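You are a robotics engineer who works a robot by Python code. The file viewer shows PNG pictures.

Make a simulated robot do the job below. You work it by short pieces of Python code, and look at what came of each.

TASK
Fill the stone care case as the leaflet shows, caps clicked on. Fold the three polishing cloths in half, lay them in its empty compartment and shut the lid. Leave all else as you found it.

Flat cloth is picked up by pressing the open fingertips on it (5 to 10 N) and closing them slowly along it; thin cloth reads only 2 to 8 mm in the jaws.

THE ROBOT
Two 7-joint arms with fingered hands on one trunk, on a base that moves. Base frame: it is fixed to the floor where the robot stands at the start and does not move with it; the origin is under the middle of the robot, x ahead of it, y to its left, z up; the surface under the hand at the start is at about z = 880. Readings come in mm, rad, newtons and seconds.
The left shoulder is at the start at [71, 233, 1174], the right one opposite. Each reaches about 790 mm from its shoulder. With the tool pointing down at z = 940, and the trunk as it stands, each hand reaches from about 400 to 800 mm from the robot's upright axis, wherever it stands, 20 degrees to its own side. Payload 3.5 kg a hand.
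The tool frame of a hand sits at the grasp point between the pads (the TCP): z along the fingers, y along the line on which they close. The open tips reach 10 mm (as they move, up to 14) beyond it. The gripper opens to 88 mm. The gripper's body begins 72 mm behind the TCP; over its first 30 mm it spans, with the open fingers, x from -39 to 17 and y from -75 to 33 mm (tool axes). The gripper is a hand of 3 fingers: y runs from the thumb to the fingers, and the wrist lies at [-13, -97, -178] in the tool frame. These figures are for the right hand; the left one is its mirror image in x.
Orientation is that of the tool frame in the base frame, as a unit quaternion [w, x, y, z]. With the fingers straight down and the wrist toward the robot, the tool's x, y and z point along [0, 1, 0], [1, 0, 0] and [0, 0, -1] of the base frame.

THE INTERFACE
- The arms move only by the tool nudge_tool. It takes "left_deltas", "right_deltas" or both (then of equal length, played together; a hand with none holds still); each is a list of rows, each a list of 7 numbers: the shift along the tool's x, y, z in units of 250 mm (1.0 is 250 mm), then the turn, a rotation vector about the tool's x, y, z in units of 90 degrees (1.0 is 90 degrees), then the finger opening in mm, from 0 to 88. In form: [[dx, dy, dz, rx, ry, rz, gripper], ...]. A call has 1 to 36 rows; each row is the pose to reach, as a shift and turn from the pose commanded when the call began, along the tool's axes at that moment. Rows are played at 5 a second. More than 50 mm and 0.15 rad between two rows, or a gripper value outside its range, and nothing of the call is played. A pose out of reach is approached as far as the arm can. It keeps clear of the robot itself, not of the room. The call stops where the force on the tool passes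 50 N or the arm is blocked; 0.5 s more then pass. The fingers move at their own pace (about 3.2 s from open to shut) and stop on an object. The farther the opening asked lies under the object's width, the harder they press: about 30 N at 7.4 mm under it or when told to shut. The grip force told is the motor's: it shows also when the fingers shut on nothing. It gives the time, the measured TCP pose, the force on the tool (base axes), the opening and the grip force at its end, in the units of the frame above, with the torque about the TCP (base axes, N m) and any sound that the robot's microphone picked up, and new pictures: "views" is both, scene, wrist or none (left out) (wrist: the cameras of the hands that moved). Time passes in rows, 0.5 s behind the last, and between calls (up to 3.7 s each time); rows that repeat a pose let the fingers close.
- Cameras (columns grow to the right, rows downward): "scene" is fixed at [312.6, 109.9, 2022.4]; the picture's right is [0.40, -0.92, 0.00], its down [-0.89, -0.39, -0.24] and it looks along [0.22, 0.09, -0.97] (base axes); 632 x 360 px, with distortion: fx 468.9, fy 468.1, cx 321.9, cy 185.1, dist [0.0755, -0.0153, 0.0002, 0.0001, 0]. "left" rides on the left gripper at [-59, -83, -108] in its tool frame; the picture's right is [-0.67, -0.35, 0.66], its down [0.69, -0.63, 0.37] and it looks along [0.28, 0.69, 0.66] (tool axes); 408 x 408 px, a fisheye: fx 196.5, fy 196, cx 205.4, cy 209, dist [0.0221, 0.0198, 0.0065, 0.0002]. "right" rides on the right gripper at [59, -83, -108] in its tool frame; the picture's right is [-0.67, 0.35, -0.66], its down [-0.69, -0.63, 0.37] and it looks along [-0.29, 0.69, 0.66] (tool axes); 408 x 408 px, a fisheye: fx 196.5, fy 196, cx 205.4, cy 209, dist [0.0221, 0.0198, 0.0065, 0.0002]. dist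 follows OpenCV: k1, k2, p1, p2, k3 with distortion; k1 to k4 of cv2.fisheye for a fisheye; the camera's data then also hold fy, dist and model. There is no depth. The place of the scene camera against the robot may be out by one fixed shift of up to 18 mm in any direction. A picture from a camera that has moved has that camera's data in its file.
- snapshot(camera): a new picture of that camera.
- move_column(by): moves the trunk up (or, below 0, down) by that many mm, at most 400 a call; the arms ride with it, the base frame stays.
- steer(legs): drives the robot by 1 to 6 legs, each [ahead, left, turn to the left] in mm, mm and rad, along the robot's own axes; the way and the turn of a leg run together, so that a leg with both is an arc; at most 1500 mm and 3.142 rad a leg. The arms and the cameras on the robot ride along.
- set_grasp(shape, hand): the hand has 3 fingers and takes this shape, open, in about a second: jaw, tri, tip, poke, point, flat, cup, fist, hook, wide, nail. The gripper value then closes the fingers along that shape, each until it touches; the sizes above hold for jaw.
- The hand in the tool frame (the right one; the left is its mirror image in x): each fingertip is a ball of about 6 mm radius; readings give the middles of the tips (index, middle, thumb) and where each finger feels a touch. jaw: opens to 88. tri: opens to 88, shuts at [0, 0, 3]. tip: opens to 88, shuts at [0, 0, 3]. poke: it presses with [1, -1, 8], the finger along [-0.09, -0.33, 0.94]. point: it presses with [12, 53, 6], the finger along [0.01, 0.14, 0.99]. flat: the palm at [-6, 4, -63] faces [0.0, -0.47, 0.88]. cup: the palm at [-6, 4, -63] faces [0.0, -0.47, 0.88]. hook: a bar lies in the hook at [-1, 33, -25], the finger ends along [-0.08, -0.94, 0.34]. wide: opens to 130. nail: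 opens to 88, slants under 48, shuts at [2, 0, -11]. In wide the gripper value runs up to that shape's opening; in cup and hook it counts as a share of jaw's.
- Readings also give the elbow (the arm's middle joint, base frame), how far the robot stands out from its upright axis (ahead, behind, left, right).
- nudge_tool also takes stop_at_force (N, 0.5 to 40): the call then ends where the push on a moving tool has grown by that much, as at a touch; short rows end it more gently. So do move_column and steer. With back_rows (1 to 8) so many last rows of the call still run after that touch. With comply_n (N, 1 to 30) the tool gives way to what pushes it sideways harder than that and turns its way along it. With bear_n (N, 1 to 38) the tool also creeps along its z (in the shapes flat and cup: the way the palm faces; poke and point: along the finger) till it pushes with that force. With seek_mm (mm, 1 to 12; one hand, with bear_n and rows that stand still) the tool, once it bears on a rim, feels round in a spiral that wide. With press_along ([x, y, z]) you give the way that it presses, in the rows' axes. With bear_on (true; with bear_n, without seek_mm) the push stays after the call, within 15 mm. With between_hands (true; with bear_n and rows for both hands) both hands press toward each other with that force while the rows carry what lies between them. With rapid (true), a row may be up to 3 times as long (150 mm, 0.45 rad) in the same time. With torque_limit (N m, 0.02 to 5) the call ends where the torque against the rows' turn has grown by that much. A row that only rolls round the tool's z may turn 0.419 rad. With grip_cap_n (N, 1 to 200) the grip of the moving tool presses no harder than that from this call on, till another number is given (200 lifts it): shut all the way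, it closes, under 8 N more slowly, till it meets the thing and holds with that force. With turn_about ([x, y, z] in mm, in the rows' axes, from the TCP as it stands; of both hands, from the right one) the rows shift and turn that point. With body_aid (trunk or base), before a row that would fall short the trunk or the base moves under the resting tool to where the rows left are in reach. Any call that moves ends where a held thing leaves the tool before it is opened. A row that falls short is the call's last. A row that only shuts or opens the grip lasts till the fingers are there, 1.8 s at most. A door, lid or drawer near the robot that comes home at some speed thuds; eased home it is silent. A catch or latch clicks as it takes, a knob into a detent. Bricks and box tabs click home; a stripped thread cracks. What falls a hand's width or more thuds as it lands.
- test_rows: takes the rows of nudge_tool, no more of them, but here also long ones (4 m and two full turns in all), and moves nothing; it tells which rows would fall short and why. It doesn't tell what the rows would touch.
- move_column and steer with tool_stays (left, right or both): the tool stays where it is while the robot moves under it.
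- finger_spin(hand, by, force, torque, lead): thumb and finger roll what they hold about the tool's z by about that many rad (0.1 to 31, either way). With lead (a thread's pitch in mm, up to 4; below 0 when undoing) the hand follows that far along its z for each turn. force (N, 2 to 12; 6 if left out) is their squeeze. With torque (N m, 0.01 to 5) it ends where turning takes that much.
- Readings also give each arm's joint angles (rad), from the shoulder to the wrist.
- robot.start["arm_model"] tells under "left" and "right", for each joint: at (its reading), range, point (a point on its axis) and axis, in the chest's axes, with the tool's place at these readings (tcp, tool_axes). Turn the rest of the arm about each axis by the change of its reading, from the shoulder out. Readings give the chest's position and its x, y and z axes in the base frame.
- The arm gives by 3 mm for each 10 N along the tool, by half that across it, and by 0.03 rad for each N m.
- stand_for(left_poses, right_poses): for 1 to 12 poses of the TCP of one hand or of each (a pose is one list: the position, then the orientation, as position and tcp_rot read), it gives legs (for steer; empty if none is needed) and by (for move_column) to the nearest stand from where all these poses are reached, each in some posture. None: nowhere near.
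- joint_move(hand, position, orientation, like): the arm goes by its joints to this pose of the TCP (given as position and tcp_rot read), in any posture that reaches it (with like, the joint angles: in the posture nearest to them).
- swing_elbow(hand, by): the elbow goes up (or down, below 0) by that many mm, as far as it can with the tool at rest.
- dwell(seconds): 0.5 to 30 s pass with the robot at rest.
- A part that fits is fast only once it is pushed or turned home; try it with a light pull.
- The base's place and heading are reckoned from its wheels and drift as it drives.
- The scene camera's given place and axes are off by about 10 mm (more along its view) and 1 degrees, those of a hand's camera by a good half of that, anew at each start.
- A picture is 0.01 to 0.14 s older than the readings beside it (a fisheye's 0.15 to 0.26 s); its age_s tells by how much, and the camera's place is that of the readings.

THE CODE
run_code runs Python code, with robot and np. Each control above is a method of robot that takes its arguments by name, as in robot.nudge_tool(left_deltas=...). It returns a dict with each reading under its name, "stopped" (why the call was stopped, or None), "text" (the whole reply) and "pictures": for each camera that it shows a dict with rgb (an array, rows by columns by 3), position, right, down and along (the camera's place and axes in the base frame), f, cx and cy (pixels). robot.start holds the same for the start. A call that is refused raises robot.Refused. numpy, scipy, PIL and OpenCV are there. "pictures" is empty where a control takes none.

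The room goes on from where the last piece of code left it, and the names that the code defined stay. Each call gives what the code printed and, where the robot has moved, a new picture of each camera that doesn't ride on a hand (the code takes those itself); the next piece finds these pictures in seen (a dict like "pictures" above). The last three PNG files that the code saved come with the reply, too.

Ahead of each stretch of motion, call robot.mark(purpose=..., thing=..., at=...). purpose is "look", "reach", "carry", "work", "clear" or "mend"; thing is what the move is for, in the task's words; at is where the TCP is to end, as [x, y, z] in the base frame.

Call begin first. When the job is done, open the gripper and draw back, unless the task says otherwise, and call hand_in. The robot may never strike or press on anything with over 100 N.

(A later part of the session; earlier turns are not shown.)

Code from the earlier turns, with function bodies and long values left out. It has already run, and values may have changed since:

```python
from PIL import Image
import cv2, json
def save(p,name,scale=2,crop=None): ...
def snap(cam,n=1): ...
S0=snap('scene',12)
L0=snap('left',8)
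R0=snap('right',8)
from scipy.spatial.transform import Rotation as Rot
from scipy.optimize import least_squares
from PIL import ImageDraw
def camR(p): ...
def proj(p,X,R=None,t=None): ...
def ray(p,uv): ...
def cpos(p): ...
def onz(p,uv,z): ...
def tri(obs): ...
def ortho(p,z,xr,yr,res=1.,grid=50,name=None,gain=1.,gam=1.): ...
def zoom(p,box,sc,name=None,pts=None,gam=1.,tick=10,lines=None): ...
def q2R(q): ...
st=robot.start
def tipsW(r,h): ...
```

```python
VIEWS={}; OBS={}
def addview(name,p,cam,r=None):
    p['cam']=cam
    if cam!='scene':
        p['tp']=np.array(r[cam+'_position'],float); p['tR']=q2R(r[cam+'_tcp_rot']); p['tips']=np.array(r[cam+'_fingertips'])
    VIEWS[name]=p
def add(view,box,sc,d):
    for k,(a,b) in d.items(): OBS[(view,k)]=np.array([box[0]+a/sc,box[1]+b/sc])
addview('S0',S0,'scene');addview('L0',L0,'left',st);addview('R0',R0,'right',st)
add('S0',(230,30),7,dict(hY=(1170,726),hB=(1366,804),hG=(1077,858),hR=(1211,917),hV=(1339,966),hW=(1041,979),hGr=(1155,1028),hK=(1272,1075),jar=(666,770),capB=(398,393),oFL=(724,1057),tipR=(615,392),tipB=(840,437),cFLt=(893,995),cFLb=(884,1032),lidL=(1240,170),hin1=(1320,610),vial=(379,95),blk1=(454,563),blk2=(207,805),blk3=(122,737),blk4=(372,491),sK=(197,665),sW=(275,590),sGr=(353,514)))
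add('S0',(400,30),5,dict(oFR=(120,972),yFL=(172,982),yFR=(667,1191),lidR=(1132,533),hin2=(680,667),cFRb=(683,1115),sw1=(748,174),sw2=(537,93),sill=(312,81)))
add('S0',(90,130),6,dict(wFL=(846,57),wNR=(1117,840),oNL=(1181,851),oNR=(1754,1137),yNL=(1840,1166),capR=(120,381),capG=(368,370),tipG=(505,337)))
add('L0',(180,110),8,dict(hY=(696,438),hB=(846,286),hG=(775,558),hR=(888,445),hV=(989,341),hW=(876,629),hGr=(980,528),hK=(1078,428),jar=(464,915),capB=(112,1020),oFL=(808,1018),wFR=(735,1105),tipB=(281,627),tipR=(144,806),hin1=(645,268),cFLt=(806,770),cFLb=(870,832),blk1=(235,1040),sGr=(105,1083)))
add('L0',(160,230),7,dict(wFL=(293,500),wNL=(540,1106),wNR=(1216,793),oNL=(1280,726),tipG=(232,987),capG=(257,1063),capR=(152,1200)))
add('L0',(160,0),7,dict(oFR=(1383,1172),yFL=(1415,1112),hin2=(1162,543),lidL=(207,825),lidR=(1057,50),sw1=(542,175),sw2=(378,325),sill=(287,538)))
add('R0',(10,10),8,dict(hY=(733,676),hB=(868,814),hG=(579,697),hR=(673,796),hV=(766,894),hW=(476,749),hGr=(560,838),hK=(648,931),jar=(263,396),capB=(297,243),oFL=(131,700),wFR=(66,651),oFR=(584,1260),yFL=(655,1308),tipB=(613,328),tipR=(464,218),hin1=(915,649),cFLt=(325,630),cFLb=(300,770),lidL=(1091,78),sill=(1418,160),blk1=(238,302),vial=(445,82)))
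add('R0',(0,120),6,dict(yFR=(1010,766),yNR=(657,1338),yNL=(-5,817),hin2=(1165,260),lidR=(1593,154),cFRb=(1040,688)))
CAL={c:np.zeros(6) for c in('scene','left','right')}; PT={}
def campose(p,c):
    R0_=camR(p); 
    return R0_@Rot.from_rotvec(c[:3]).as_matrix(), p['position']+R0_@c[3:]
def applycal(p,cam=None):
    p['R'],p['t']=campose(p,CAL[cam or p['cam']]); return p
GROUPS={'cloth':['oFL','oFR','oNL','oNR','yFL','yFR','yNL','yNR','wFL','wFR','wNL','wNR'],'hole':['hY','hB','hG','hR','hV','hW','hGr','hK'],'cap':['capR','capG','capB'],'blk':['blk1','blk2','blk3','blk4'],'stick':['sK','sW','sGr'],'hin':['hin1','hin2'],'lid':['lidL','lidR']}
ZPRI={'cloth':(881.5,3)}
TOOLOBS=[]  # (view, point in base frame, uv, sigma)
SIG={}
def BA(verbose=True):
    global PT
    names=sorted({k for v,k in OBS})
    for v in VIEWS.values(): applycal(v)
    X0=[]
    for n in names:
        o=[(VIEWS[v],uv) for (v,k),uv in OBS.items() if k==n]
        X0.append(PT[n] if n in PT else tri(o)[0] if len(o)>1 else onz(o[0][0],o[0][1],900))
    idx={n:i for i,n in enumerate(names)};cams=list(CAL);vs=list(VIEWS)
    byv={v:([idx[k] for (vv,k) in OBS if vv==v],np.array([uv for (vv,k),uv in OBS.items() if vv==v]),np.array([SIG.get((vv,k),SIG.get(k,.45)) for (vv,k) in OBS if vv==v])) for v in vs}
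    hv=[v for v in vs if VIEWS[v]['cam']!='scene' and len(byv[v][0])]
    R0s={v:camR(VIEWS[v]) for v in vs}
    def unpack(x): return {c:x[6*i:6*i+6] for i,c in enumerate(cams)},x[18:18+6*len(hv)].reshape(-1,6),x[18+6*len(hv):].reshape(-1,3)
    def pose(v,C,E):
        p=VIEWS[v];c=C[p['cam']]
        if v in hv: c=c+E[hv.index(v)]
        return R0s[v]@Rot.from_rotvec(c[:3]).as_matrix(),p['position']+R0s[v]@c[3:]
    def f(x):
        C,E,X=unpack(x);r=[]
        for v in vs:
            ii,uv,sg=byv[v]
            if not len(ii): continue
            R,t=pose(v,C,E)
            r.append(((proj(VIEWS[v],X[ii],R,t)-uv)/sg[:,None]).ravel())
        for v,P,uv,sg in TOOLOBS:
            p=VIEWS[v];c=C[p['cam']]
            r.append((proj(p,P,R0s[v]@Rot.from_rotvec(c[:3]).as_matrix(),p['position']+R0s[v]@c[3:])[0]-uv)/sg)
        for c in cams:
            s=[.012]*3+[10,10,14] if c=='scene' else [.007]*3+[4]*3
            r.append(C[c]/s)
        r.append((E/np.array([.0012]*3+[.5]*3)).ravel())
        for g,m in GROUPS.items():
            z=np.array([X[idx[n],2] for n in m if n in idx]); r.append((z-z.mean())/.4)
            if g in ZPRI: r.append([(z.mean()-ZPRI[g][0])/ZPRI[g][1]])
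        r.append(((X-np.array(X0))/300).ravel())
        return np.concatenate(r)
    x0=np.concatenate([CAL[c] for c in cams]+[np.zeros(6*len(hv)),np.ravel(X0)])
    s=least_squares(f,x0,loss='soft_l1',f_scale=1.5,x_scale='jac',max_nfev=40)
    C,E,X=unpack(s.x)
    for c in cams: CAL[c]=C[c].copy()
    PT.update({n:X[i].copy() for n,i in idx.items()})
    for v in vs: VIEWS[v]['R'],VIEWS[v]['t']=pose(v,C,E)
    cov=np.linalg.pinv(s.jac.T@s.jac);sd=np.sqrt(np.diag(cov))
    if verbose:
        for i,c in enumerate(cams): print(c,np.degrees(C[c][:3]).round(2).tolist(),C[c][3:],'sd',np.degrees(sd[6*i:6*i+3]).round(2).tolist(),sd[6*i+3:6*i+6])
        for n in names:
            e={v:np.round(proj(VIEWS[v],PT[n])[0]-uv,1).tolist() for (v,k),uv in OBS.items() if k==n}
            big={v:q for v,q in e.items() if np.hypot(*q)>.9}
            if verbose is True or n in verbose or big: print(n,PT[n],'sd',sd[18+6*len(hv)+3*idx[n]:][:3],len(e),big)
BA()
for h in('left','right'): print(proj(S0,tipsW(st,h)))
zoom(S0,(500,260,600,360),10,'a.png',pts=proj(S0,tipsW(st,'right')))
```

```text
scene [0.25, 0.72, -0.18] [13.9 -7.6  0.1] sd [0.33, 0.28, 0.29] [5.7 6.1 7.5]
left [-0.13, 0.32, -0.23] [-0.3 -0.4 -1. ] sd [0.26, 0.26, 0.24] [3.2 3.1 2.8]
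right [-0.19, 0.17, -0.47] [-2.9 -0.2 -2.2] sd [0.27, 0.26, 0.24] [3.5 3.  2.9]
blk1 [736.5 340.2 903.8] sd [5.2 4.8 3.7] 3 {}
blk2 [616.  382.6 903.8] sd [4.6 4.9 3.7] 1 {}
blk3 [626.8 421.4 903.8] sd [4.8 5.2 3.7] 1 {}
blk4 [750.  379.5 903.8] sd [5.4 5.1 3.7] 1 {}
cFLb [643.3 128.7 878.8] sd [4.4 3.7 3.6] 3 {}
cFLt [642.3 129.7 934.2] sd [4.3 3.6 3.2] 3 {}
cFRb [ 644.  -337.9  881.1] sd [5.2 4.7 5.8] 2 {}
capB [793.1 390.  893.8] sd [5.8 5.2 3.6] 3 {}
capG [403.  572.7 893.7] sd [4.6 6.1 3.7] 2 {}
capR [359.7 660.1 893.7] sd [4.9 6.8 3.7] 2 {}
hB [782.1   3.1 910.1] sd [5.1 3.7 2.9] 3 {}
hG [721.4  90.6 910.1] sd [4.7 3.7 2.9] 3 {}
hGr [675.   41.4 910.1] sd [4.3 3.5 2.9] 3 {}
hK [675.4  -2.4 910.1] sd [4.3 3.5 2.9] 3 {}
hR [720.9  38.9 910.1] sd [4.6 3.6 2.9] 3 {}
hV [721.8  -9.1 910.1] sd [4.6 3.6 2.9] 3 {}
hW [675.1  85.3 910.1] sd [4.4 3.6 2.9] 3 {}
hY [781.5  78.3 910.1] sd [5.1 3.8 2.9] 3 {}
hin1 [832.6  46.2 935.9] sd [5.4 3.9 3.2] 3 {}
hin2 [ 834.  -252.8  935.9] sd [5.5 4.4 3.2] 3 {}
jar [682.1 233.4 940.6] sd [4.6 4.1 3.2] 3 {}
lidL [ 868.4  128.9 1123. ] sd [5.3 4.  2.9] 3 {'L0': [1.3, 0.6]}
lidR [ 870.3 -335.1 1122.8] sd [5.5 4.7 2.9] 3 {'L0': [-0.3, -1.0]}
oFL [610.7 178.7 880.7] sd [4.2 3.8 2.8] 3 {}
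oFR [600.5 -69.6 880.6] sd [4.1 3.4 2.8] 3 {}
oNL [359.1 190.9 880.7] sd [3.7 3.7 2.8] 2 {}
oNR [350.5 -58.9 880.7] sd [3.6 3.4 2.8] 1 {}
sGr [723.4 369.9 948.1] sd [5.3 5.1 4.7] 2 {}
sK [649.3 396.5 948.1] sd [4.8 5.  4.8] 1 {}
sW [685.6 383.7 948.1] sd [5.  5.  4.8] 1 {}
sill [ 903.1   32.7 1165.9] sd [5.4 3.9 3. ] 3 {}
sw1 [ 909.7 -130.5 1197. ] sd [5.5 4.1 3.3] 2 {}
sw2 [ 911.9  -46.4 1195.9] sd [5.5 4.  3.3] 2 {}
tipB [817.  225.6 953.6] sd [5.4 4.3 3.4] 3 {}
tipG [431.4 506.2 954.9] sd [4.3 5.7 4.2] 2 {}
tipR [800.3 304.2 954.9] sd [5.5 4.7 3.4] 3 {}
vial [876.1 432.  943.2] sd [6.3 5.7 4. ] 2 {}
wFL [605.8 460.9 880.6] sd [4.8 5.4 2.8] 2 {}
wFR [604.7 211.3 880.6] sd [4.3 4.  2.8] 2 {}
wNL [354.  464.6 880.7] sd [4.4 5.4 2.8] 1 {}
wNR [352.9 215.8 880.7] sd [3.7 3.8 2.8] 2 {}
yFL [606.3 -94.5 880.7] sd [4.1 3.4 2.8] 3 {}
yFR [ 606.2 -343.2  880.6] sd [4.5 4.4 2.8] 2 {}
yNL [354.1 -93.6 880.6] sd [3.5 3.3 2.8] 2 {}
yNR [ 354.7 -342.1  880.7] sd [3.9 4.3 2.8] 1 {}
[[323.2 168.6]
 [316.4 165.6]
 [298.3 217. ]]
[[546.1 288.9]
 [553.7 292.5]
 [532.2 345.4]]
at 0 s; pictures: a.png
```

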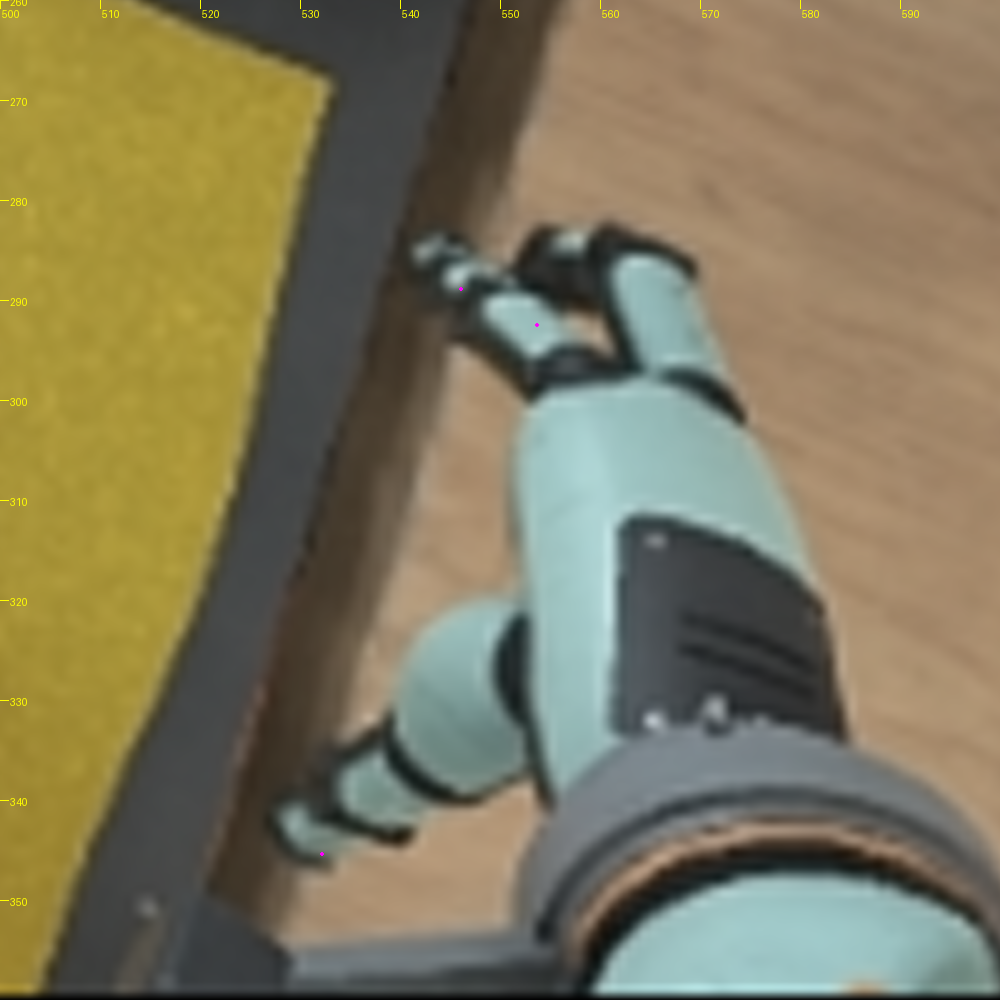

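```python
tw=tipsW(st,'right')
TOOLOBS+= [('S0',tw[0],np.array([544,286.5]),1.2),('S0',tw[2],np.array([531,343.]),1.2),('S0',tw[1],np.array([554.5,287.5]),2.)]
BA(verbose=['hY','jar','oFL','capR','vial'])
RD=np.array([[0,1,0],[1,0,0],[0,0,-1.]]).T
def ori(yaw=0,tilt=0,roll=0):
    # yaw about base z (deg); tilt: fingers lean toward tool y (away from wrist); roll: about tool y
    return Rot.from_euler('z',yaw,degrees=True).as_matrix()@RD@Rot.from_euler('x',-tilt,degrees=True).as_matrix()@Rot.from_euler('y',roll,degrees=True).as_matrix()
def R2q(R):
    q=Rot.from_matrix(R).as_quat();return [q[3],q[0],q[1],q[2]]
print(ori(0,20).round(2))
STATE=dict(st)
def cur(h): return np.array(STATE[h+'_position'],float),q2R(STATE[h+'_tcp_rot'])
def row(h,P,R,g):
    p0,R0_=cur(h)
    return list(R0_.T@(np.array(P)-p0)/250)+list(Rot.from_matrix(R0_.T@R).as_rotvec()/(np.pi/2))+[float(g)]
def test(h,poses,g=60):
    r=robot.test_rows(**{h+'_deltas':[row(h,P,R,g) for P,R in poses]}); return r['text']
for nm,P,R in [('jar',[680,235,930],ori()),('hY',[780,80,935],ori()),('hB',[780,5,935],ori(-20)),('hB t',[780,5,935],ori(-10,15)),('blue',[815,228,925],ori()),('red',[798,306,925],ori(10)),('vial',[874,434,930],ori(20,15)),('green',[430,508,925],ori(30)),('capR',[358,662,890],ori(50))]:
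    print(nm,test('left',[(np.array(P)+[0,0,100],R),(P,R)]))
    print('   ',robot.stand_for(left_poses=[list(P)+R2q(R)])['text'])
for uv in [(283,322),(300,328),(355,350),(262,358)]: print(onz(S0,uv,50),onz(S0,uv,250))
print('wall',onz(S0,(322,65),880),onz(S0,(392,88.5),880),'edge',onz(S0,(280,281),880),'cab',onz(S0,(189,248),900),onz(S0,(163,295),900))
```

```text
scene [0.28, 0.81, -0.01] [14.5 -4.8 -1.2] sd [0.33, 0.28, 0.26] [5.4 5.5 6.1]
left [-0.01, 0.42, -0.12] [ 1.4 -0.8 -2.8] sd [0.25, 0.26, 0.22] [3.1 2.4 2.3]
right [-0.34, 0.23, -0.38] [-1.6  2.6 -3.5] sd [0.27, 0.26, 0.23] [2.2 2.3 2.5]
capR [360.1 657.9 893.7] sd [4.6 6.7 3.6] 2 {}
hY [780.2  74.5 910.2] sd [3.9 3.1 2.9] 3 {}
jar [681.2 230.1 940.7] sd [3.7 3.8 3.2] 3 {}
lidL [ 867.2  125.  1123.3] sd [4.  3.4 2.9] 3 {'L0': [1.3, 0.6]}
lidR [ 867.8 -339.5 1123.1] sd [3.7 2.8 2.9] 3 {'L0': [-0.3, -1.0]}
oFL [609.6 175.5 880.9] sd [3.3 3.4 2.8] 3 {}
vial [876.2 428.3 943. ] sd [5.4 5.5 4. ] 2 {}
[[ 0.   0.9  0.3]
 [ 1.   0.   0. ]
 [ 0.   0.3 -0.9]]
jar every row is in reach
left fingertips at the last pose, as now bent (base frame): [[728.0, 230.0, 929.0], [729.0, 244.0, 928.0], [629.0, 235.0, 930.0]]
    legs: []
by: -100.0
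hY left hand would fall short: row 1, 2 (row 1: the arm is stretched; short by 46.0 mm and 0.0 rad; the last pose is in reach with the trunk moved by -100.0 mm; with body_aid the robot looks for a place from which the rows are in reach)
left fingertips at the last pose, as now bent (base frame): [[827.0, 75.0, 935.0], [828.0, 89.0, 934.0], [728.0, 80.0, 936.0]]
    legs: [[150.0, -75.0, 0.0]]
by: 0.0
hB left hand would fall short: row 1, 2 (row 1: the arm is stretched; short by 70.0 mm and 0.07 rad; the last pose is in reach with the trunk moved by -200.0 mm; with body_aid the robot looks for a place from which the rows are in reach)
left fingertips at the last pose, as now bent (base frame): [[823.0, -17.0, 935.0], [828.0, -4.0, 934.0], [731.0, 22.0, 936.0]]
    legs: [[150.0, 0.0, 0.0]]
by: -100.0
hB t left hand would fall short: row 1, 2 (row 1: the arm is stretched; short by 18.0 mm and 0.017 rad; the last pose is in reach with the trunk moved by -150.0 mm; with body_aid the robot looks for a place from which the rows are in reach)
left fingertips at the last pose, as now bent (base frame): [[825.0, -9.0, 947.0], [828.0, 5.0, 947.0], [731.0, 13.0, 923.0]]
    legs: [[75.0, -75.0, 0.0]]
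by: -100.0
blue left hand would fall short: row 1, 2 (row 1: the arm is stretched; short by 68.0 mm and 0.0 rad; the last pose is in reach with the trunk moved by -150.0 mm; with body_aid the robot looks for a place from which the rows are in reach)
left fingertips at the last pose, as now bent (base frame): [[863.0, 222.0, 925.0], [864.0, 236.0, 924.0], [764.0, 228.0, 926.0]]
    legs: [[150.0, 0.0, 0.0]]
by: -100.0
red left hand would fall short: row 1, 2 (row 1: the arm is stretched; short by 53.0 mm and 0.017 rad; the last pose is in reach with the trunk moved by -100.0 mm; with body_aid the robot looks for a place from which the rows are in reach)
left fingertips at the last pose, as now bent (base frame): [[846.0, 309.0, 924.0], [845.0, 323.0, 923.0], [748.0, 297.0, 925.0]]
    legs: [[150.0, 0.0, 0.0]]
by: -100.0
vial left hand would fall short: row 1, 2 (row 1: the arm is stretched; short by 126.0 mm and 0.105 rad; no clear posture reaches the last pose from here; it does with the base 100.0 mm ahead and 0.0 to the left and the trunk moved by -150.0; with body_aid the robot looks for a place from which the rows are in reach)
left fingertips at the last pose, as now bent (base frame): [[920.0, 445.0, 942.0], [916.0, 459.0, 941.0], [828.0, 417.0, 917.0]]
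    legs: [[225.0, 75.0, 0.0]]
by: 0.0
green every row is in reach
left fingertips at the last pose, as now bent (base frame): [[474.0, 528.0, 924.0], [468.0, 541.0, 923.0], [386.0, 483.0, 925.0]]
    legs: []
by: 0.0
capR every row is in reach
left fingertips at the last pose, as now bent (base frame): [[393.0, 697.0, 889.0], [383.0, 706.0, 888.0], [325.0, 624.0, 890.0]]
    legs: []
by: 0.0
[198.8 185.5  50. ] [211.3 176.6 250. ]
[205.  113.4  50. ] [216.9 111.9 250. ]
[ 216.6 -120.1   50. ] [227.3 -98.  250. ]
[ 44.4 204.6  50. ] [ 72.6 193.9 250. ]
wall [892.6 329.  880. ] [904.9 132.5 880. ] edge [332.4 194.5 880. ] cab [316.9 422.1 900. ] [198.2 425.9 900. ]
at 0 s; pictures: scene
```

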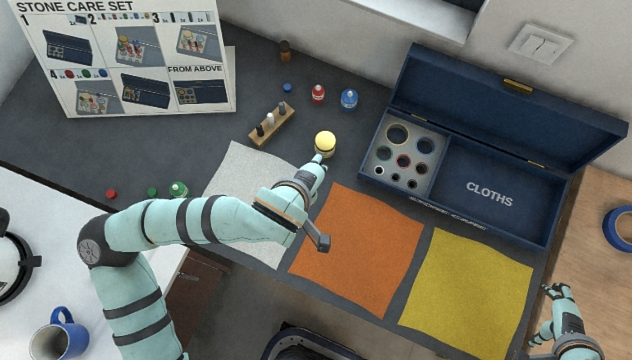

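```python
import re
def brief(t):
    t=t.split('\n')[0]; return t.replace('with body_aid the robot looks for a place from which the rows are in reach','')[:230]
for off in ([85,0],[85,100]):
  print('base',off)
  for nm,P,R in [('vial',[874,430,930],ori(20,0)),('vial10',[874,430,930],ori(20,10)),('vial roll',[874,430,930],ori(-30,0,-20)),('vial roll+',[874,430,930],ori(-30,0,20)),('hB',[780,0,935],ori(-15)),('hV',[720,-12,935],ori(-15)),('blue',[815,225,925],ori()),('green',[430,505,925],ori(30)),('capR',[358,658,890],ori(50)),('capB',[793,388,890],ori(10))]:
    P=np.array(P)-[off[0],off[1],0]
    print(' ',nm,brief(test('left',[(P,R)])))
print(ori(-30,0,20).round(2))
zoom(S0,(230,280,480,360),7,'a.png',gam=.6)
```

```text
base [85, 0]
  vial left hand would fall short: row 1 (row 1: the arm is stretched; short by 76.0 mm and 0.052 rad; the last pose is in reach with the trunk moved by -150.0 mm; )
  vial10 left hand would fall short: row 1 (row 1: the arm is stretched; short by 42.0 mm and 0.035 rad; the last pose is in reach with the trunk moved by -200.0 mm; )
  vial roll left hand would fall short: row 1 (row 1: the arm is stretched; short by 151.0 mm and 0.209 rad; no clear posture reaches the last pose from here; it does with the base 200.0 mm ahead and 0.0 to the left and the trunk moved by -15
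  vial roll+ left hand would fall short: row 1 (row 1: the arm is stretched; short by 71.0 mm and 0.105 rad; the last pose is in reach with the trunk moved by -150.0 mm; )
  hB every row is in reach
  hV every row is in reach
  blue every row is in reach
  green every row is in reach
  capR every row is in reach
  capB every row is in reach
base [85, 100]
  vial left hand would fall short: row 1 (row 1: the arm is stretched; short by 51.0 mm and 0.035 rad; the last pose is in reach with the trunk moved by -100.0 mm; )
  vial10 left hand would fall short: row 1 (row 1: the arm is stretched; short by 16.0 mm and 0.017 rad; the last pose is in reach with the trunk moved by -150.0 mm; )
  vial roll left hand would fall short: row 1 (row 1: the arm is stretched; short by 115.0 mm and 0.175 rad; no clear posture reaches the last pose from here; it does with the base 200.0 mm ahead and 0.0 to the left; )
  vial roll+ left hand would fall short: row 1 (row 1: the arm is stretched; short by 40.0 mm and 0.052 rad; the last pose is in reach with the trunk moved by -100.0 mm; )
  hB left hand would fall short: row 1 (row 1: the arm is stretched; short by 28.0 mm and 0.017 rad; the last pose is in reach with the trunk moved by -50.0 mm; )
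  hV every row is in reach
  blue every row is in reach
  green every row is in reach
  capR every row is in reach
  capB every row is in reach
[[ 0.5  0.9  0.2]
 [ 0.8 -0.5  0.3]
 [ 0.3  0.  -0.9]]
at 0 s; pictures: scene, a.png
```

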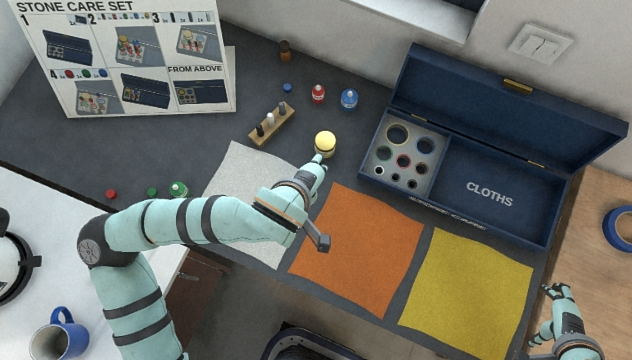

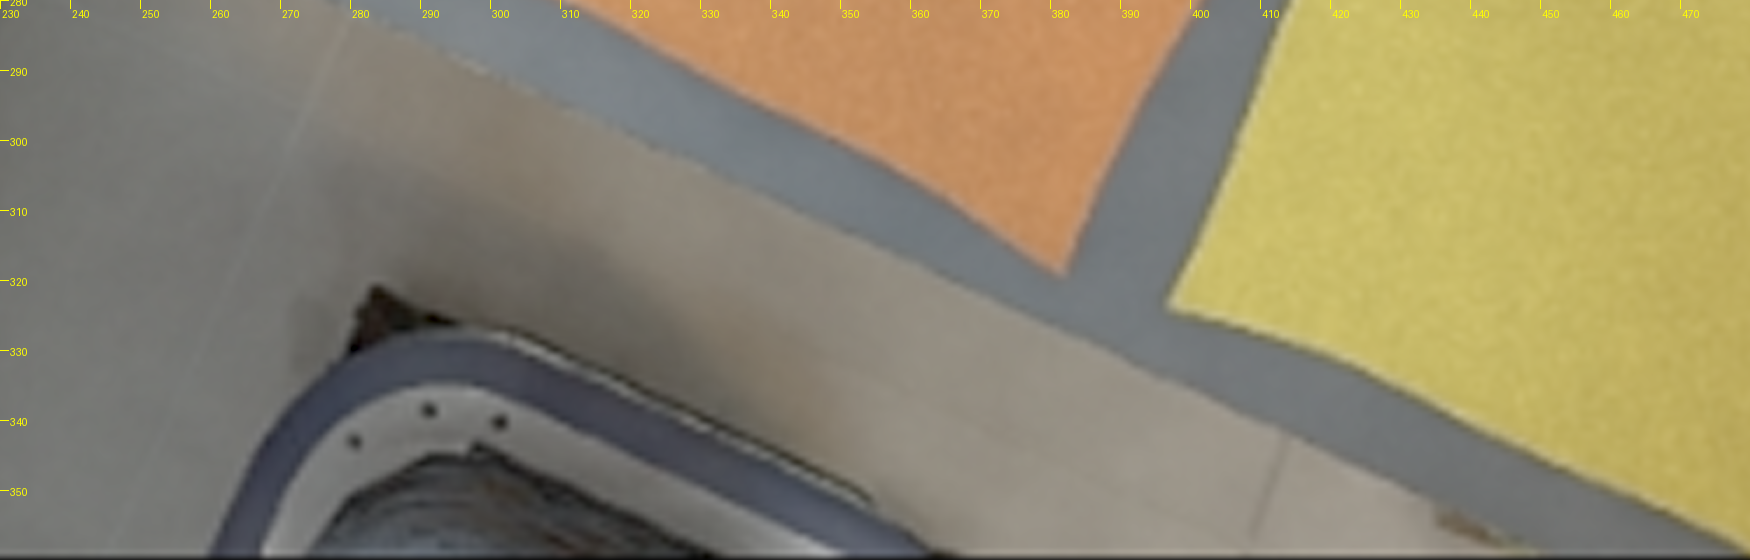

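```python
def upd(r,show=True,hs=('left','right')):
    STATE.update({k:v for k,v in r.items() if k not in('pictures','text')})
    if show:
        print('t',r.get('time_s'),'stopped',r['stopped'])
        for h in hs:
            if h+'_position' in r: print(h,r[h+'_position'],r[h+'_tcp_rot'],'F',r[h+'_ft_force'],'gap',r[h+'_finger_gap'],'grip',r[h+'_grip_force'],'elb',r.get(h+'_elbow'))
        for l in r['text'].split('\n'):
            k=l.split(':')[0]
            if not re.match(r'(left|right)_(position|tcp_rot|ft_force|ft_torque|finger_gap|grip_force|shape|fingertips|joint angles|elbow)$|time_s|trunk travel|robot x|stands out|chest ',k): print('  |',l)
    return r
robot.mark(purpose='reach',thing='yellow jar',at=[580,257,1085])
r=upd(robot.steer(legs=[[85,70,0]])); print(r['text'])
L1=snap('left',4);R1=snap('right',4);addview('L1',L1,'left',STATE);addview('R1',R1,'right',STATE)
r=upd(robot.move_column(by=-120)); print(r['text'])
L2=snap('left',6);R2=snap('right',6);addview('L2',L2,'left',STATE);addview('R2',R2,'right',STATE)
for p in (L1,R1,L2,R2): applycal(p)
allp=np.array(list(PT.values()))
zoom(L2,(100,0,408,408),4,'a.png',pts=proj(L2,allp),gam=.7,tick=20);zoom(R2,(0,0,308,408),4,'b.png',pts=proj(R2,allp),gam=.7,tick=20)
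```

```text
t 1.8 stopped None
left [583.3, 253.3, 1204.9] [-0.001, 0.708, 0.706, -0.001] F [0.5, -0.4, 0.1] gap 87.6 grip 0.0 elb [360.0, 502.0, 1277.0]
right [546.0, -199.9, 1170.9] [0.0, 0.709, 0.705, 0.0] F [-0.7, -1.5, 0.0] gap 87.8 grip 0.1 elb [238.0, -412.0, 1332.0]
time_s: 1.8
left_position: [583.3, 253.3, 1204.9]
left_tcp_rot: [-0.001, 0.708, 0.706, -0.001]
left_ft_force: [0.5, -0.4, 0.1]
left_ft_torque: [0.05, -0.06, -0.02]
left_finger_gap: 87.6
left_grip_force: 0.0
left_shape: jaw
left_fingertips: [[-4.7, 48.8, 2.1], [9.0, 49.4, 3.1], [0.0, -50.9, 1.4]]
left_joint angles: [1.812, 1.251, -0.976, 1.906, 2.11, -1.991, 1.721]
left_elbow: [360.0, 502.0, 1277.0]
right_position: [546.0, -199.9, 1170.9]
right_tcp_rot: [0.0, 0.709, 0.705, 0.0]
right_ft_force: [-0.7, -1.5, 0.0]
right_ft_torque: [0.24, -0.07, 0.09]
right_finger_gap: 87.8
right_grip_force: 0.1
right_shape: jaw
right_fingertips: [[5.0, 50.1, 1.4], [-9.2, 49.8, 2.7], [-0.4, -50.2, 1.3]]
right_joint angles: [2.517, 1.614, -1.977, 2.108, -1.913, 1.389, -2.573]
right_elbow: [238.0, -412.0, 1332.0]
trunk travel left (down, up): [-234.0, 221.0]
robot x, y, heading: [86.1, 63.6, -0.0]
stands out: [560.0, 260.0, 500.0, 550.0]
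chest position: [100.3, 68.0, 1157.0]
chest axes: [[0.9911, -0.0043, -0.1332], [0.0043, 1.0, -0.0003], [0.1332, -0.0003, 0.9911]]
t 3.9 stopped None
left [580.9, 252.7, 1087.3] [0.001, 0.708, 0.706, -0.001] F [-1.7, -1.5, 0.9] gap 87.6 grip 0.0 elb [375.0, 515.0, 1170.0]
right [543.9, -201.0, 1052.3] [0.001, 0.709, 0.705, 0.002] F [-1.8, -2.4, 1.7] gap 87.8 grip 0.2 elb [290.0, -438.0, 1138.0]
time_s: 3.9
left_position: [580.9, 252.7, 1087.3]
left_tcp_rot: [0.001, 0.708, 0.706, -0.001]
left_ft_force: [-1.7, -1.5, 0.9]
left_ft_torque: [0.29, -0.29, 0.14]
left_finger_gap: 87.6
left_grip_force: 0.0
left_shape: jaw
left_fingertips: [[-4.7, 48.8, 2.1], [9.0, 49.4, 3.1], [0.0, -50.9, 1.4]]
left_joint angles: [2.206, 1.421, -1.136, 2.049, 2.255, -1.974, 1.799]
left_elbow: [375.0, 515.0, 1170.0]
right_position: [543.9, -201.0, 1052.3]
right_tcp_rot: [0.001, 0.709, 0.705, 0.002]
right_ft_force: [-1.8, -2.4, 1.7]
right_ft_torque: [0.41, -0.01, 0.04]
right_finger_gap: 87.8
right_grip_force: 0.2
right_shape: jaw
right_fingertips: [[5.0, 50.1, 1.4], [-9.2, 49.8, 2.7], [-0.4, -50.2, 1.3]]
right_joint angles: [1.962, 1.758, -0.974, 2.238, -2.058, 1.815, -2.704]
right_elbow: [290.0, -438.0, 1138.0]
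trunk travel left (down, up): [-114.0, 341.0]
robot x, y, heading: [85.9, 63.4, -0.002]
stands out: [560.0, 260.0, 510.0, 570.0]
chest position: [150.2, 66.8, 1025.9]
chest axes: [[0.9533, -0.0042, -0.3021], [0.0045, 1.0, 0.0003], [0.3021, -0.0017, 0.9533]]
at 4 s; pictures: scene, a.png, b.png
```

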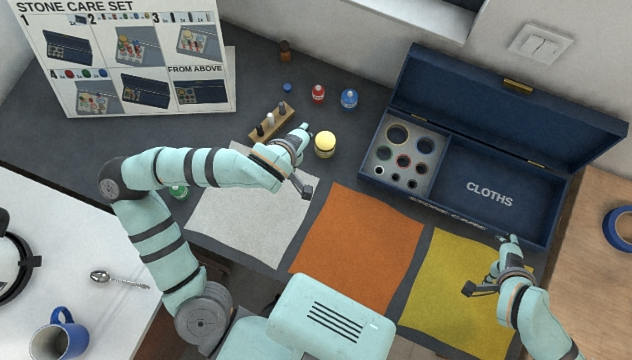

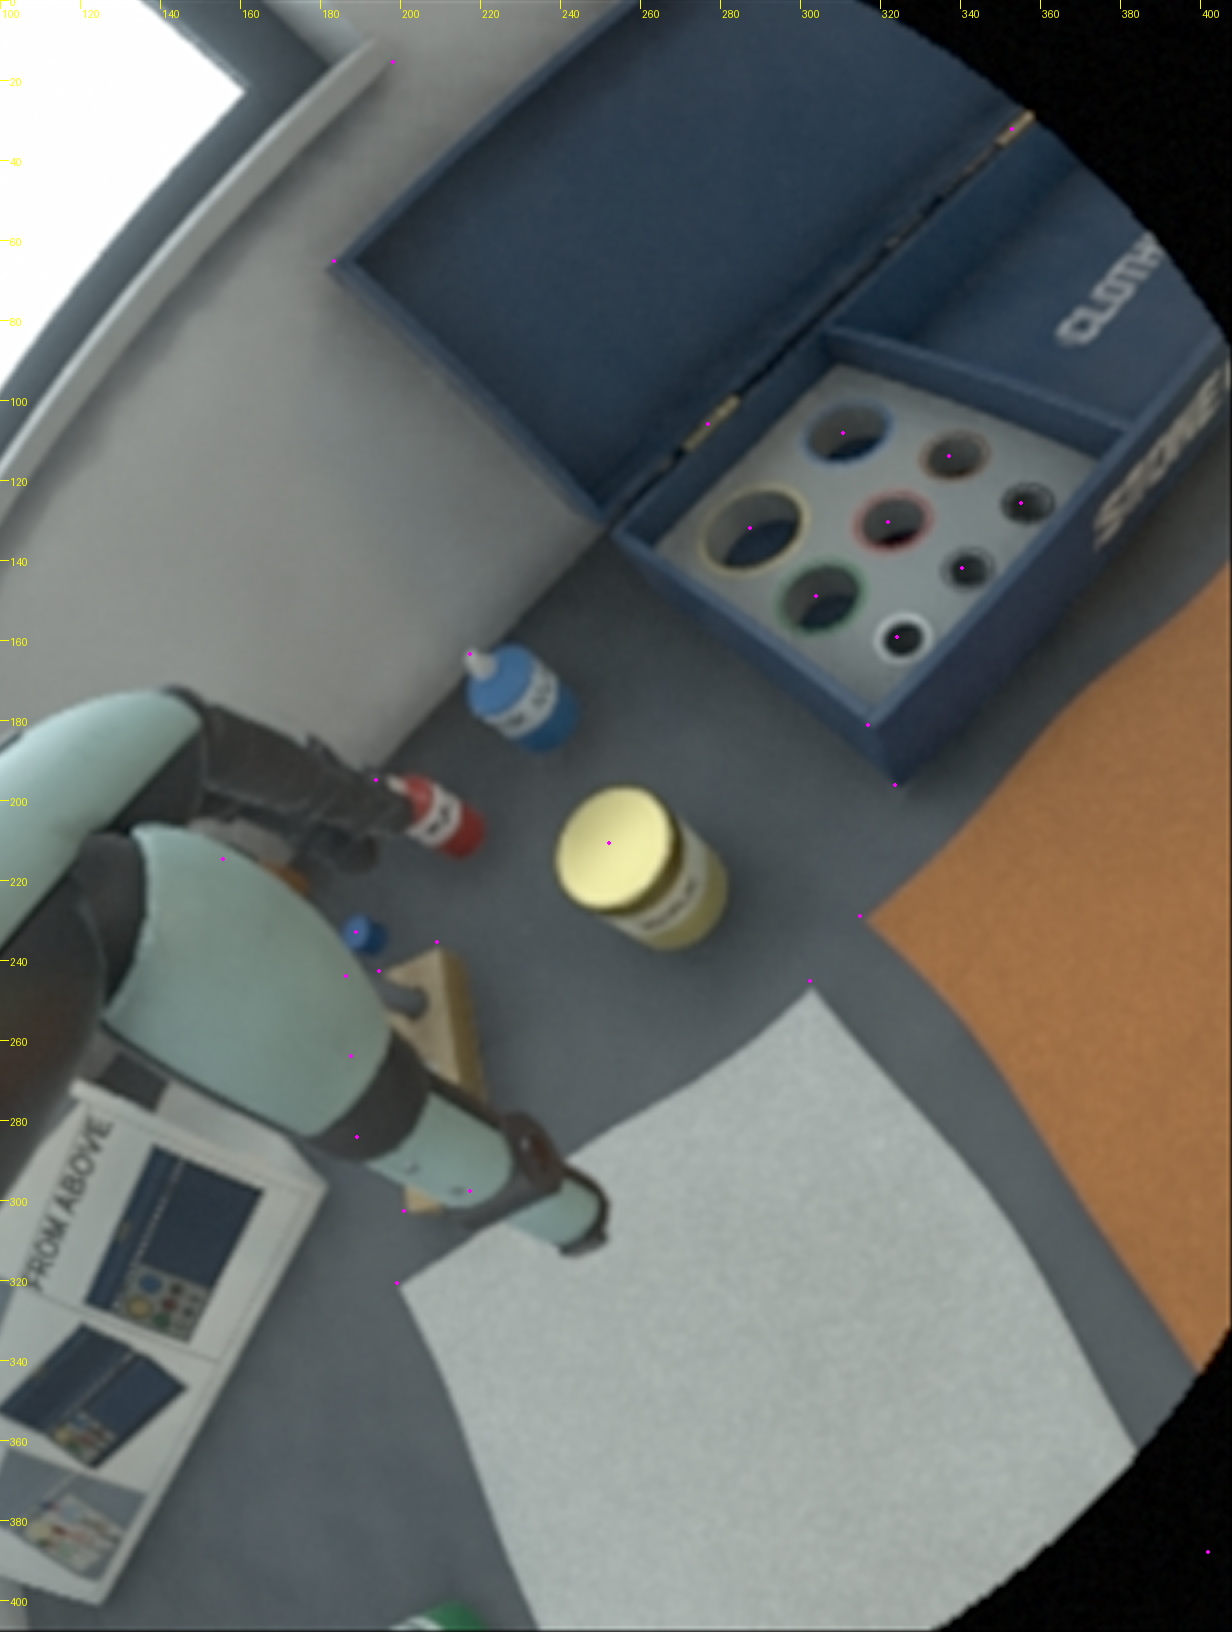

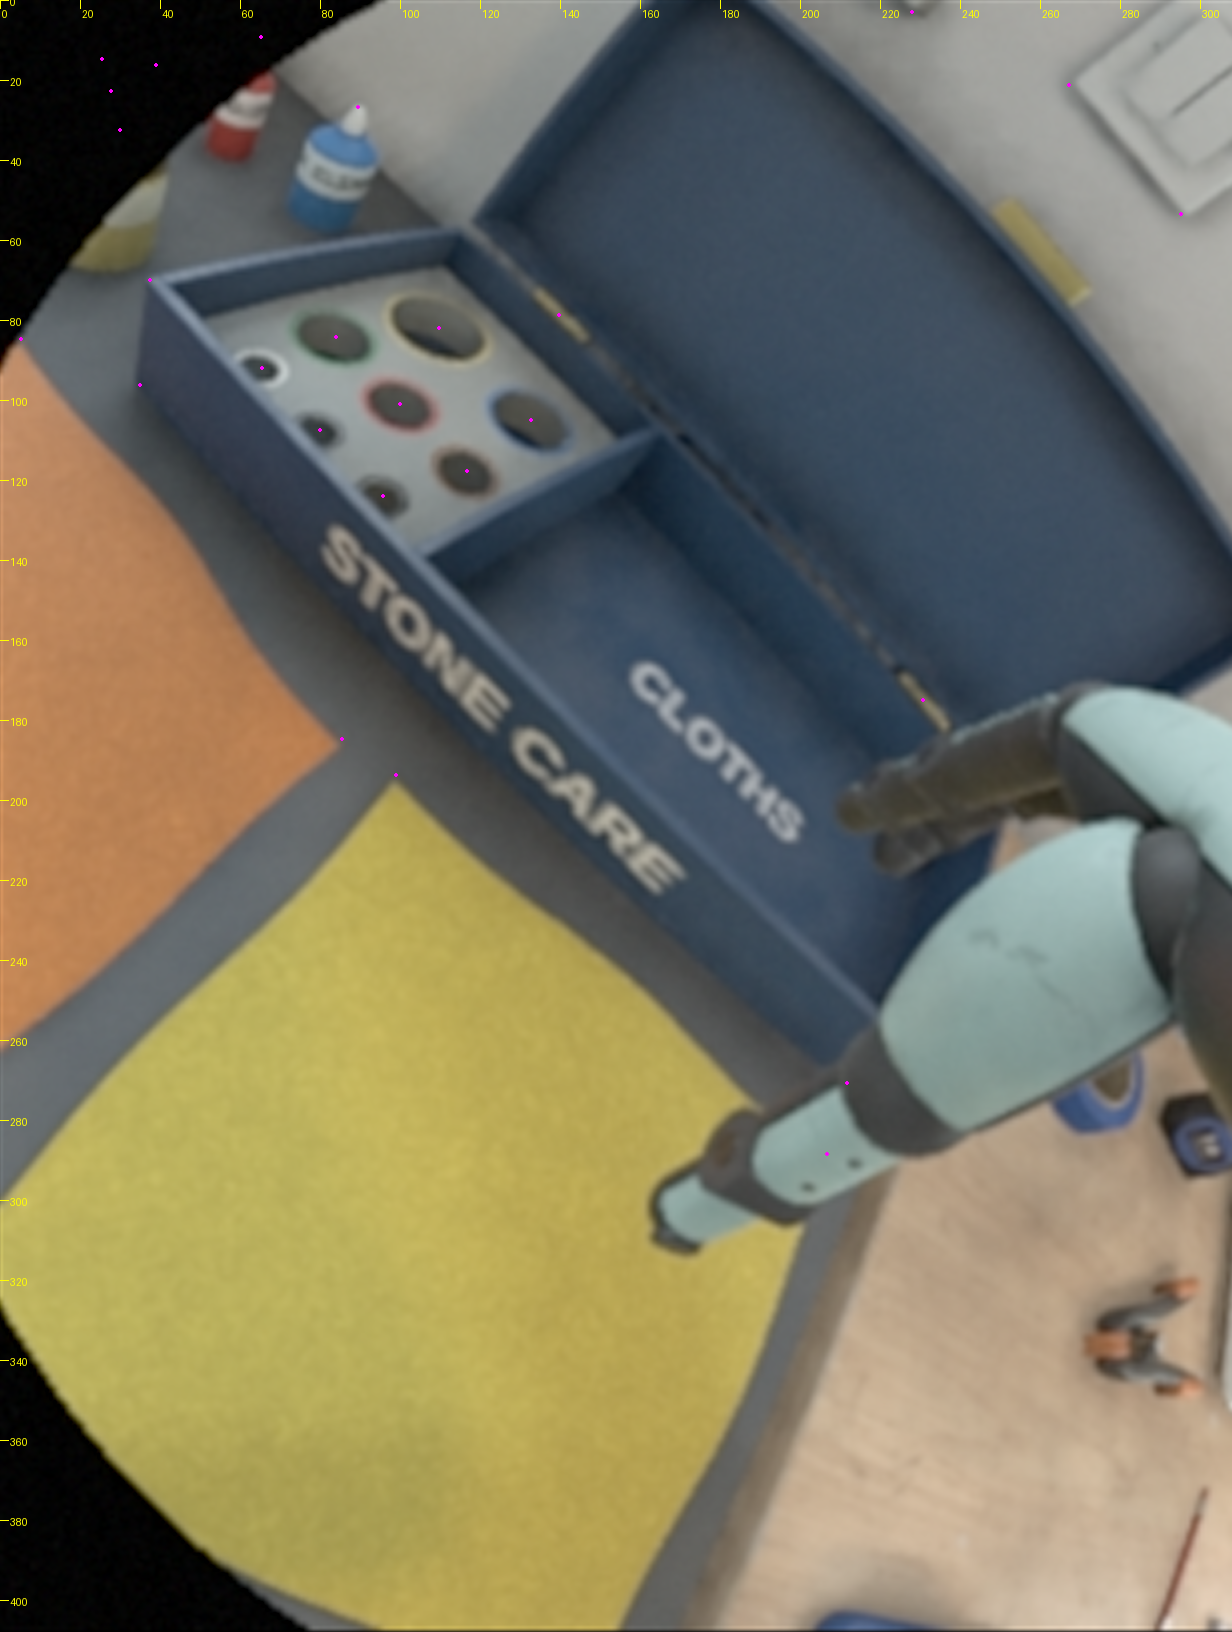

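```python
from scipy.ndimage import map_coordinates, gaussian_filter1d
def samp(p,uv):
    im=p.get('f32',p['rgb'].astype(np.float32)); sh=uv.shape[:-1]; u=uv.reshape(-1,2)
    o=cv2.remap(im,u[:,0].astype(np.float32).reshape(-1,1) if len(u)<30000 else None,u[:,1].astype(np.float32).reshape(-1,1),cv2.INTER_CUBIC)
    return o.reshape(*sh,3)
def edges(p,uv,n,w=2.5,wcol=None):
    s=np.arange(-w-1,w+1.01,.25); I=samp(p,uv[:,None,:]+s[None,:,None]*n[:,None,:])
    g=gaussian_filter1d(I,2.,axis=1,order=1,mode='nearest')*4
    m=np.linalg.norm(g,axis=2) if wcol is None else g@np.array(wcol,float)
    m=m[:,4:-4];s=s[4:-4];i=np.argmax(m,1);ok=(i>0)&(i<len(s)-1);i=np.clip(i,1,len(s)-2);k=np.arange(len(i))
    a,b,c=m[k,i-1],m[k,i],m[k,i+1];d=s[i]+.25*.5*(a-c)/np.minimum(a-2*b+c,-1e-6)
    return uv+d[:,None]*n,b,ok
def circ(c,r,N=48,a=None):
    a=np.linspace(0,2*np.pi,N,endpoint=False) if a is None else a
    return np.array(c)+np.stack([r*np.cos(a),r*np.sin(a),0*a],1)
def fitcircle(p,c,r,wcol=(1/3,1/3,1/3),w=2.5,it=3,a=None,fixr=False):
    c=np.array(c,float);a=np.linspace(0,2*np.pi,48,endpoint=False) if a is None else a
    for k in range(it):
        uv=proj(p,circ(c,r,a=a));t=proj(p,circ(c,r,a=a+.01))-uv;n=np.stack([t[:,1],-t[:,0]],1);n/=np.linalg.norm(n,axis=1)[:,None]
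        n*=np.sign(((uv-proj(p,c))*n).sum(1))[:,None]
        e,m,ok=edges(p,uv,n,w if k==0 else min(w,1.5),wcol); ok&=m>.25*np.median(m)
        if ok.sum()<8: return None
        f=lambda x:((proj(p,circ([x[0],x[1],c[2]],r if fixr else x[2],a=a))-e)*n).sum(1)[ok]
        s=least_squares(f,[c[0],c[1],r],loss='cauchy',f_scale=.3);c[:2]=s.x[:2];r=r if fixr else s.x[2]
    return c,r,np.median(np.abs(s.fun)),ok.mean()
CD={'FL':([-1,0],[0,-1]),'FR':([-1,0],[0,1]),'NL':([1,0],[0,-1]),'NR':([1,0],[0,1])}
def fitcorner(p,c,kind):
    c=np.array(c,float);D=[np.array(d+[0.]) for d in CD[kind]]
    for k in range(3):
        L=[]
        for d in D:
            X=c+np.linspace(7,30,12)[:,None]*d;uv=proj(p,X);t=proj(p,X+d)-uv;n=np.stack([t[:,1],-t[:,0]],1);n/=np.linalg.norm(n,axis=1)[:,None]
            e,m,ok=edges(p,uv,n,3 if k==0 else 1.5)
            if ok.sum()<9: return None
            P=np.array([onz(p,q,c[2]) for q in e[ok]]);mu=P.mean(0);u,s,vt=np.linalg.svd(P-mu);dd=vt[0]*np.sign(vt[0]@d);L.append((mu,dd,s[1]/np.sqrt(len(P))))
        t=np.linalg.lstsq(np.array([L[0][1],-L[1][1]]).T,L[1][0]-L[0][0],rcond=None)[0];c=L[0][0]+t[0]*L[0][1];D=[L[0][1],L[1][1]]
    return c,max(L[0][2],L[1][2])
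HR=dict(hY=27,hB=22,hG=19,hR=15,hV=14,hW=9,hGr=9,hK=9)
def inview(p,X,m=8):
    u=proj(p,X)[0]
    if p['model']=='fisheye': return m<u[0]<408-m and m<u[1]<408-m and np.hypot(u[0]-205,u[1]-209)<228
    return m<u[0]<632-m and m<u[1]<360-m
def auto(v,names,pr=True):
    p=VIEWS[v];out=[]
    for n in names:
        if not inview(p,PT[n]): continue
        if n in HR or n=='jar':
            q=fitcircle(p,PT[n],HR[n]) if n in HR else fitcircle(p,PT[n],25,wcol=(-1/3,)*3,w=3)
            if q is None or q[2]>.3 or q[3]<.7: out.append(f'{n}:X');continue
            OBS[(v,n)]=proj(p,q[0])[0];SIG[(v,n)]=.25;out.append(f'{n}:{(q[0]-PT[n])[:2]} r{q[1]:.1f} e{q[2]:.2f}')
        else:
            q=fitcorner(p,PT[n],n[1:])
            if q is None or q[1]>.35 or np.linalg.norm(q[0]-PT[n])>8: out.append(f'{n}:X');continue
            OBS[(v,n)]=proj(p,q[0])[0];SIG[(v,n)]=.25;out.append(f'{n}:{(q[0]-PT[n])[:2]} e{q[1]:.2f}')
    if pr: print(v,' '.join(out))
S1=snap('scene',10);addview('S1',S1,'scene');applycal(S1)
for v in VIEWS:
    names=list(HR)+['jar']+GROUPS['cloth']
    if v[0]=='R': names=[n for n in names if n not in('hW','hGr','hK')]
    auto(v,names)
```

```text
S0 hY:[0.  0.4] r26.6 e0.06 hB:[-0.9  0. ] r21.6 e0.13 hG:[-0.8 -0.3] r19.1 e0.13 hR:[ 0.6 -0.1] r15.8 e0.21 hV:[-1.1 -0. ] r13.5 e0.12 hW:[-0.2 -0.1] r8.8 e0.04 hGr:[1.1 0.4] r8.7 e0.16 hK:[0.3 0.4] r12.2 e0.16 jar:[0.6 0.3] r25.1 e0.08 oFL:[-0.4 -0.3] e0.24 oFR:[0.1 0.1] e0.27 oNL:[0.7 0.6] e0.19 oNR:[-1.1  1.8] e0.25 yFL:[ 0.1 -0.3] e0.24 yFR:[0.9 1.2] e0.25 yNL:[1.3 1. ] e0.30 wFL:[-0.4  0.8] e0.21 wFR:X wNL:X wNR:[-0.1  1.6] e0.24
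L0 hY:[1.5 0.4] r25.7 e0.05 hB:[0.8 0.2] r21.7 e0.12 hG:[0.4 0. ] r18.9 e0.07 hR:[1.2 0.4] r15.8 e0.13 hV:[0.8 0.9] r14.4 e0.17 hW:[0.2 0.2] r7.6 e0.08 hGr:[0.2 0.6] r8.5 e0.13 hK:[1.6 2.6] r9.7 e0.10 jar:[0.7 0.5] r25.4 e0.07 oFL:[0.6 0.2] e0.18 oFR:[0.1 0.9] e0.21 oNL:[0.5 0.5] e0.14 yFL:[0.4 0.1] e0.12 wFL:X wFR:[0.1 1.5] e0.19 wNL:[0.3 0.2] e0.24 wNR:[-0.1  0.8] e0.14
R0 hY:[0.4 0.6] r25.4 e0.10 hB:[-0.1 -0.2] r21.7 e0.12 hG:[-0.5  0.2] r18.8 e0.06 hR:[-0.1 -0. ] r15.8 e0.05 hV:[-1.2  0.1] r14.1 e0.05 jar:[0.2 0.3] r25.5 e0.12 oFL:[0.  0.9] e0.14 oFR:[-0.8 -0.7] e0.20 yFL:[-0.2  0.5] e0.19 yFR:[0.6 1.1] e0.26 yNR:[-0.1  0.5] e0.16 wFR:[-0.9  0.7] e0.13
L1 hY:[ 0.3 -2.2] r26.3 e0.05 hB:[-0.4 -2.8] r21.6 e0.08 hG:[-1.1 -2.5] r18.8 e0.14 hR:[-0.6 -2.7] r16.0 e0.13 hV:[-1.3 -2.8] r14.1 e0.14 hW:[-2.  -2.3] r8.2 e0.03 hGr:[-2.3 -2.3] r8.8 e0.19 hK:[-1.9 -3.3] r12.1 e0.14 jar:[-0.8 -0.7] r25.5 e0.08 oFL:[-1.3 -1.5] e0.21 wFL:X wFR:[-2.2  0.6] e0.10
R1 hY:[0.9 1.1] r26.1 e0.03 hB:[-0.1 -0.4] r21.6 e0.08 hG:[-0.5  0.3] r18.8 e0.12 hR:[ 0.1 -0.1] r15.4 e0.12 hV:[-0.9 -0.4] r13.6 e0.08 jar:[0.2 2.3] r25.7 e0.14 oFR:[-1.5 -1.3] e0.21 yFL:[-1.6 -0.4] e0.12 yFR:X yNR:[-3.2 -1.3] e0.15
L2 hY:[-1.3 -0.5] r26.3 e0.08 hB:[-1.8 -1.1] r21.8 e0.17 hG:[-2.2 -0.7] r18.8 e0.13 hR:[-1.9 -0.8] r15.5 e0.12 hV:[-3.   0.1] r13.7 e0.19 hW:[-2.6 -0.8] r8.6 e0.06 hGr:[-3.2 -0.4] r8.5 e0.22 hK:[-1.3  1.5] r9.4 e0.23 jar:[-1.8  0.2] r25.2 e0.06 oFL:[-2.2 -0.3] e0.11 wFL:[-2.  -0.5] e0.16 wFR:[-3.2  1.4] e0.08
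R2 hY:[0.2 0.6] r26.1 e0.11 hB:[-0.8 -0.3] r21.8 e0.14 hG:[-1.1 -0.4] r18.7 e0.08 hR:[-0.8 -0.5] r16.1 e0.10 hV:[-1.8 -0.5] r13.9 e0.21 oFR:[-2.2 -1.7] e0.13 yFL:[-1.9 -1. ] e0.10 yFR:X
S1 hY:[0.  0.4] r26.6 e0.06 hB:[-0.8 -0.1] r21.7 e0.16 hG:[-0.8 -0.3] r19.1 e0.17 hR:[ 0.6 -0.1] r15.7 e0.20 hV:[-1.   0.1] r13.6 e0.13 hW:[-0.2 -0.1] r8.8 e0.04 hGr:[1.1 0.4] r8.7 e0.16 hK:[-0.5 -2.2] r10.2 e0.18 jar:[0.6 0.3] r25.1 e0.08 oFL:[-0.4 -0.4] e0.23 oFR:[0.1 0. ] e0.26 oNL:X oNR:X yFL:[ 0.1 -0.3] e0.25 yFR:X yNL:[1.2 1.1] e0.30 wFL:X wFR:[-0.7  1.4] e0.33 wNL:[0.3 1.7] e0.28 wNR:[-0.1  1.7] e0.26
at 4 s; pictures: none, as the robot has not moved
```

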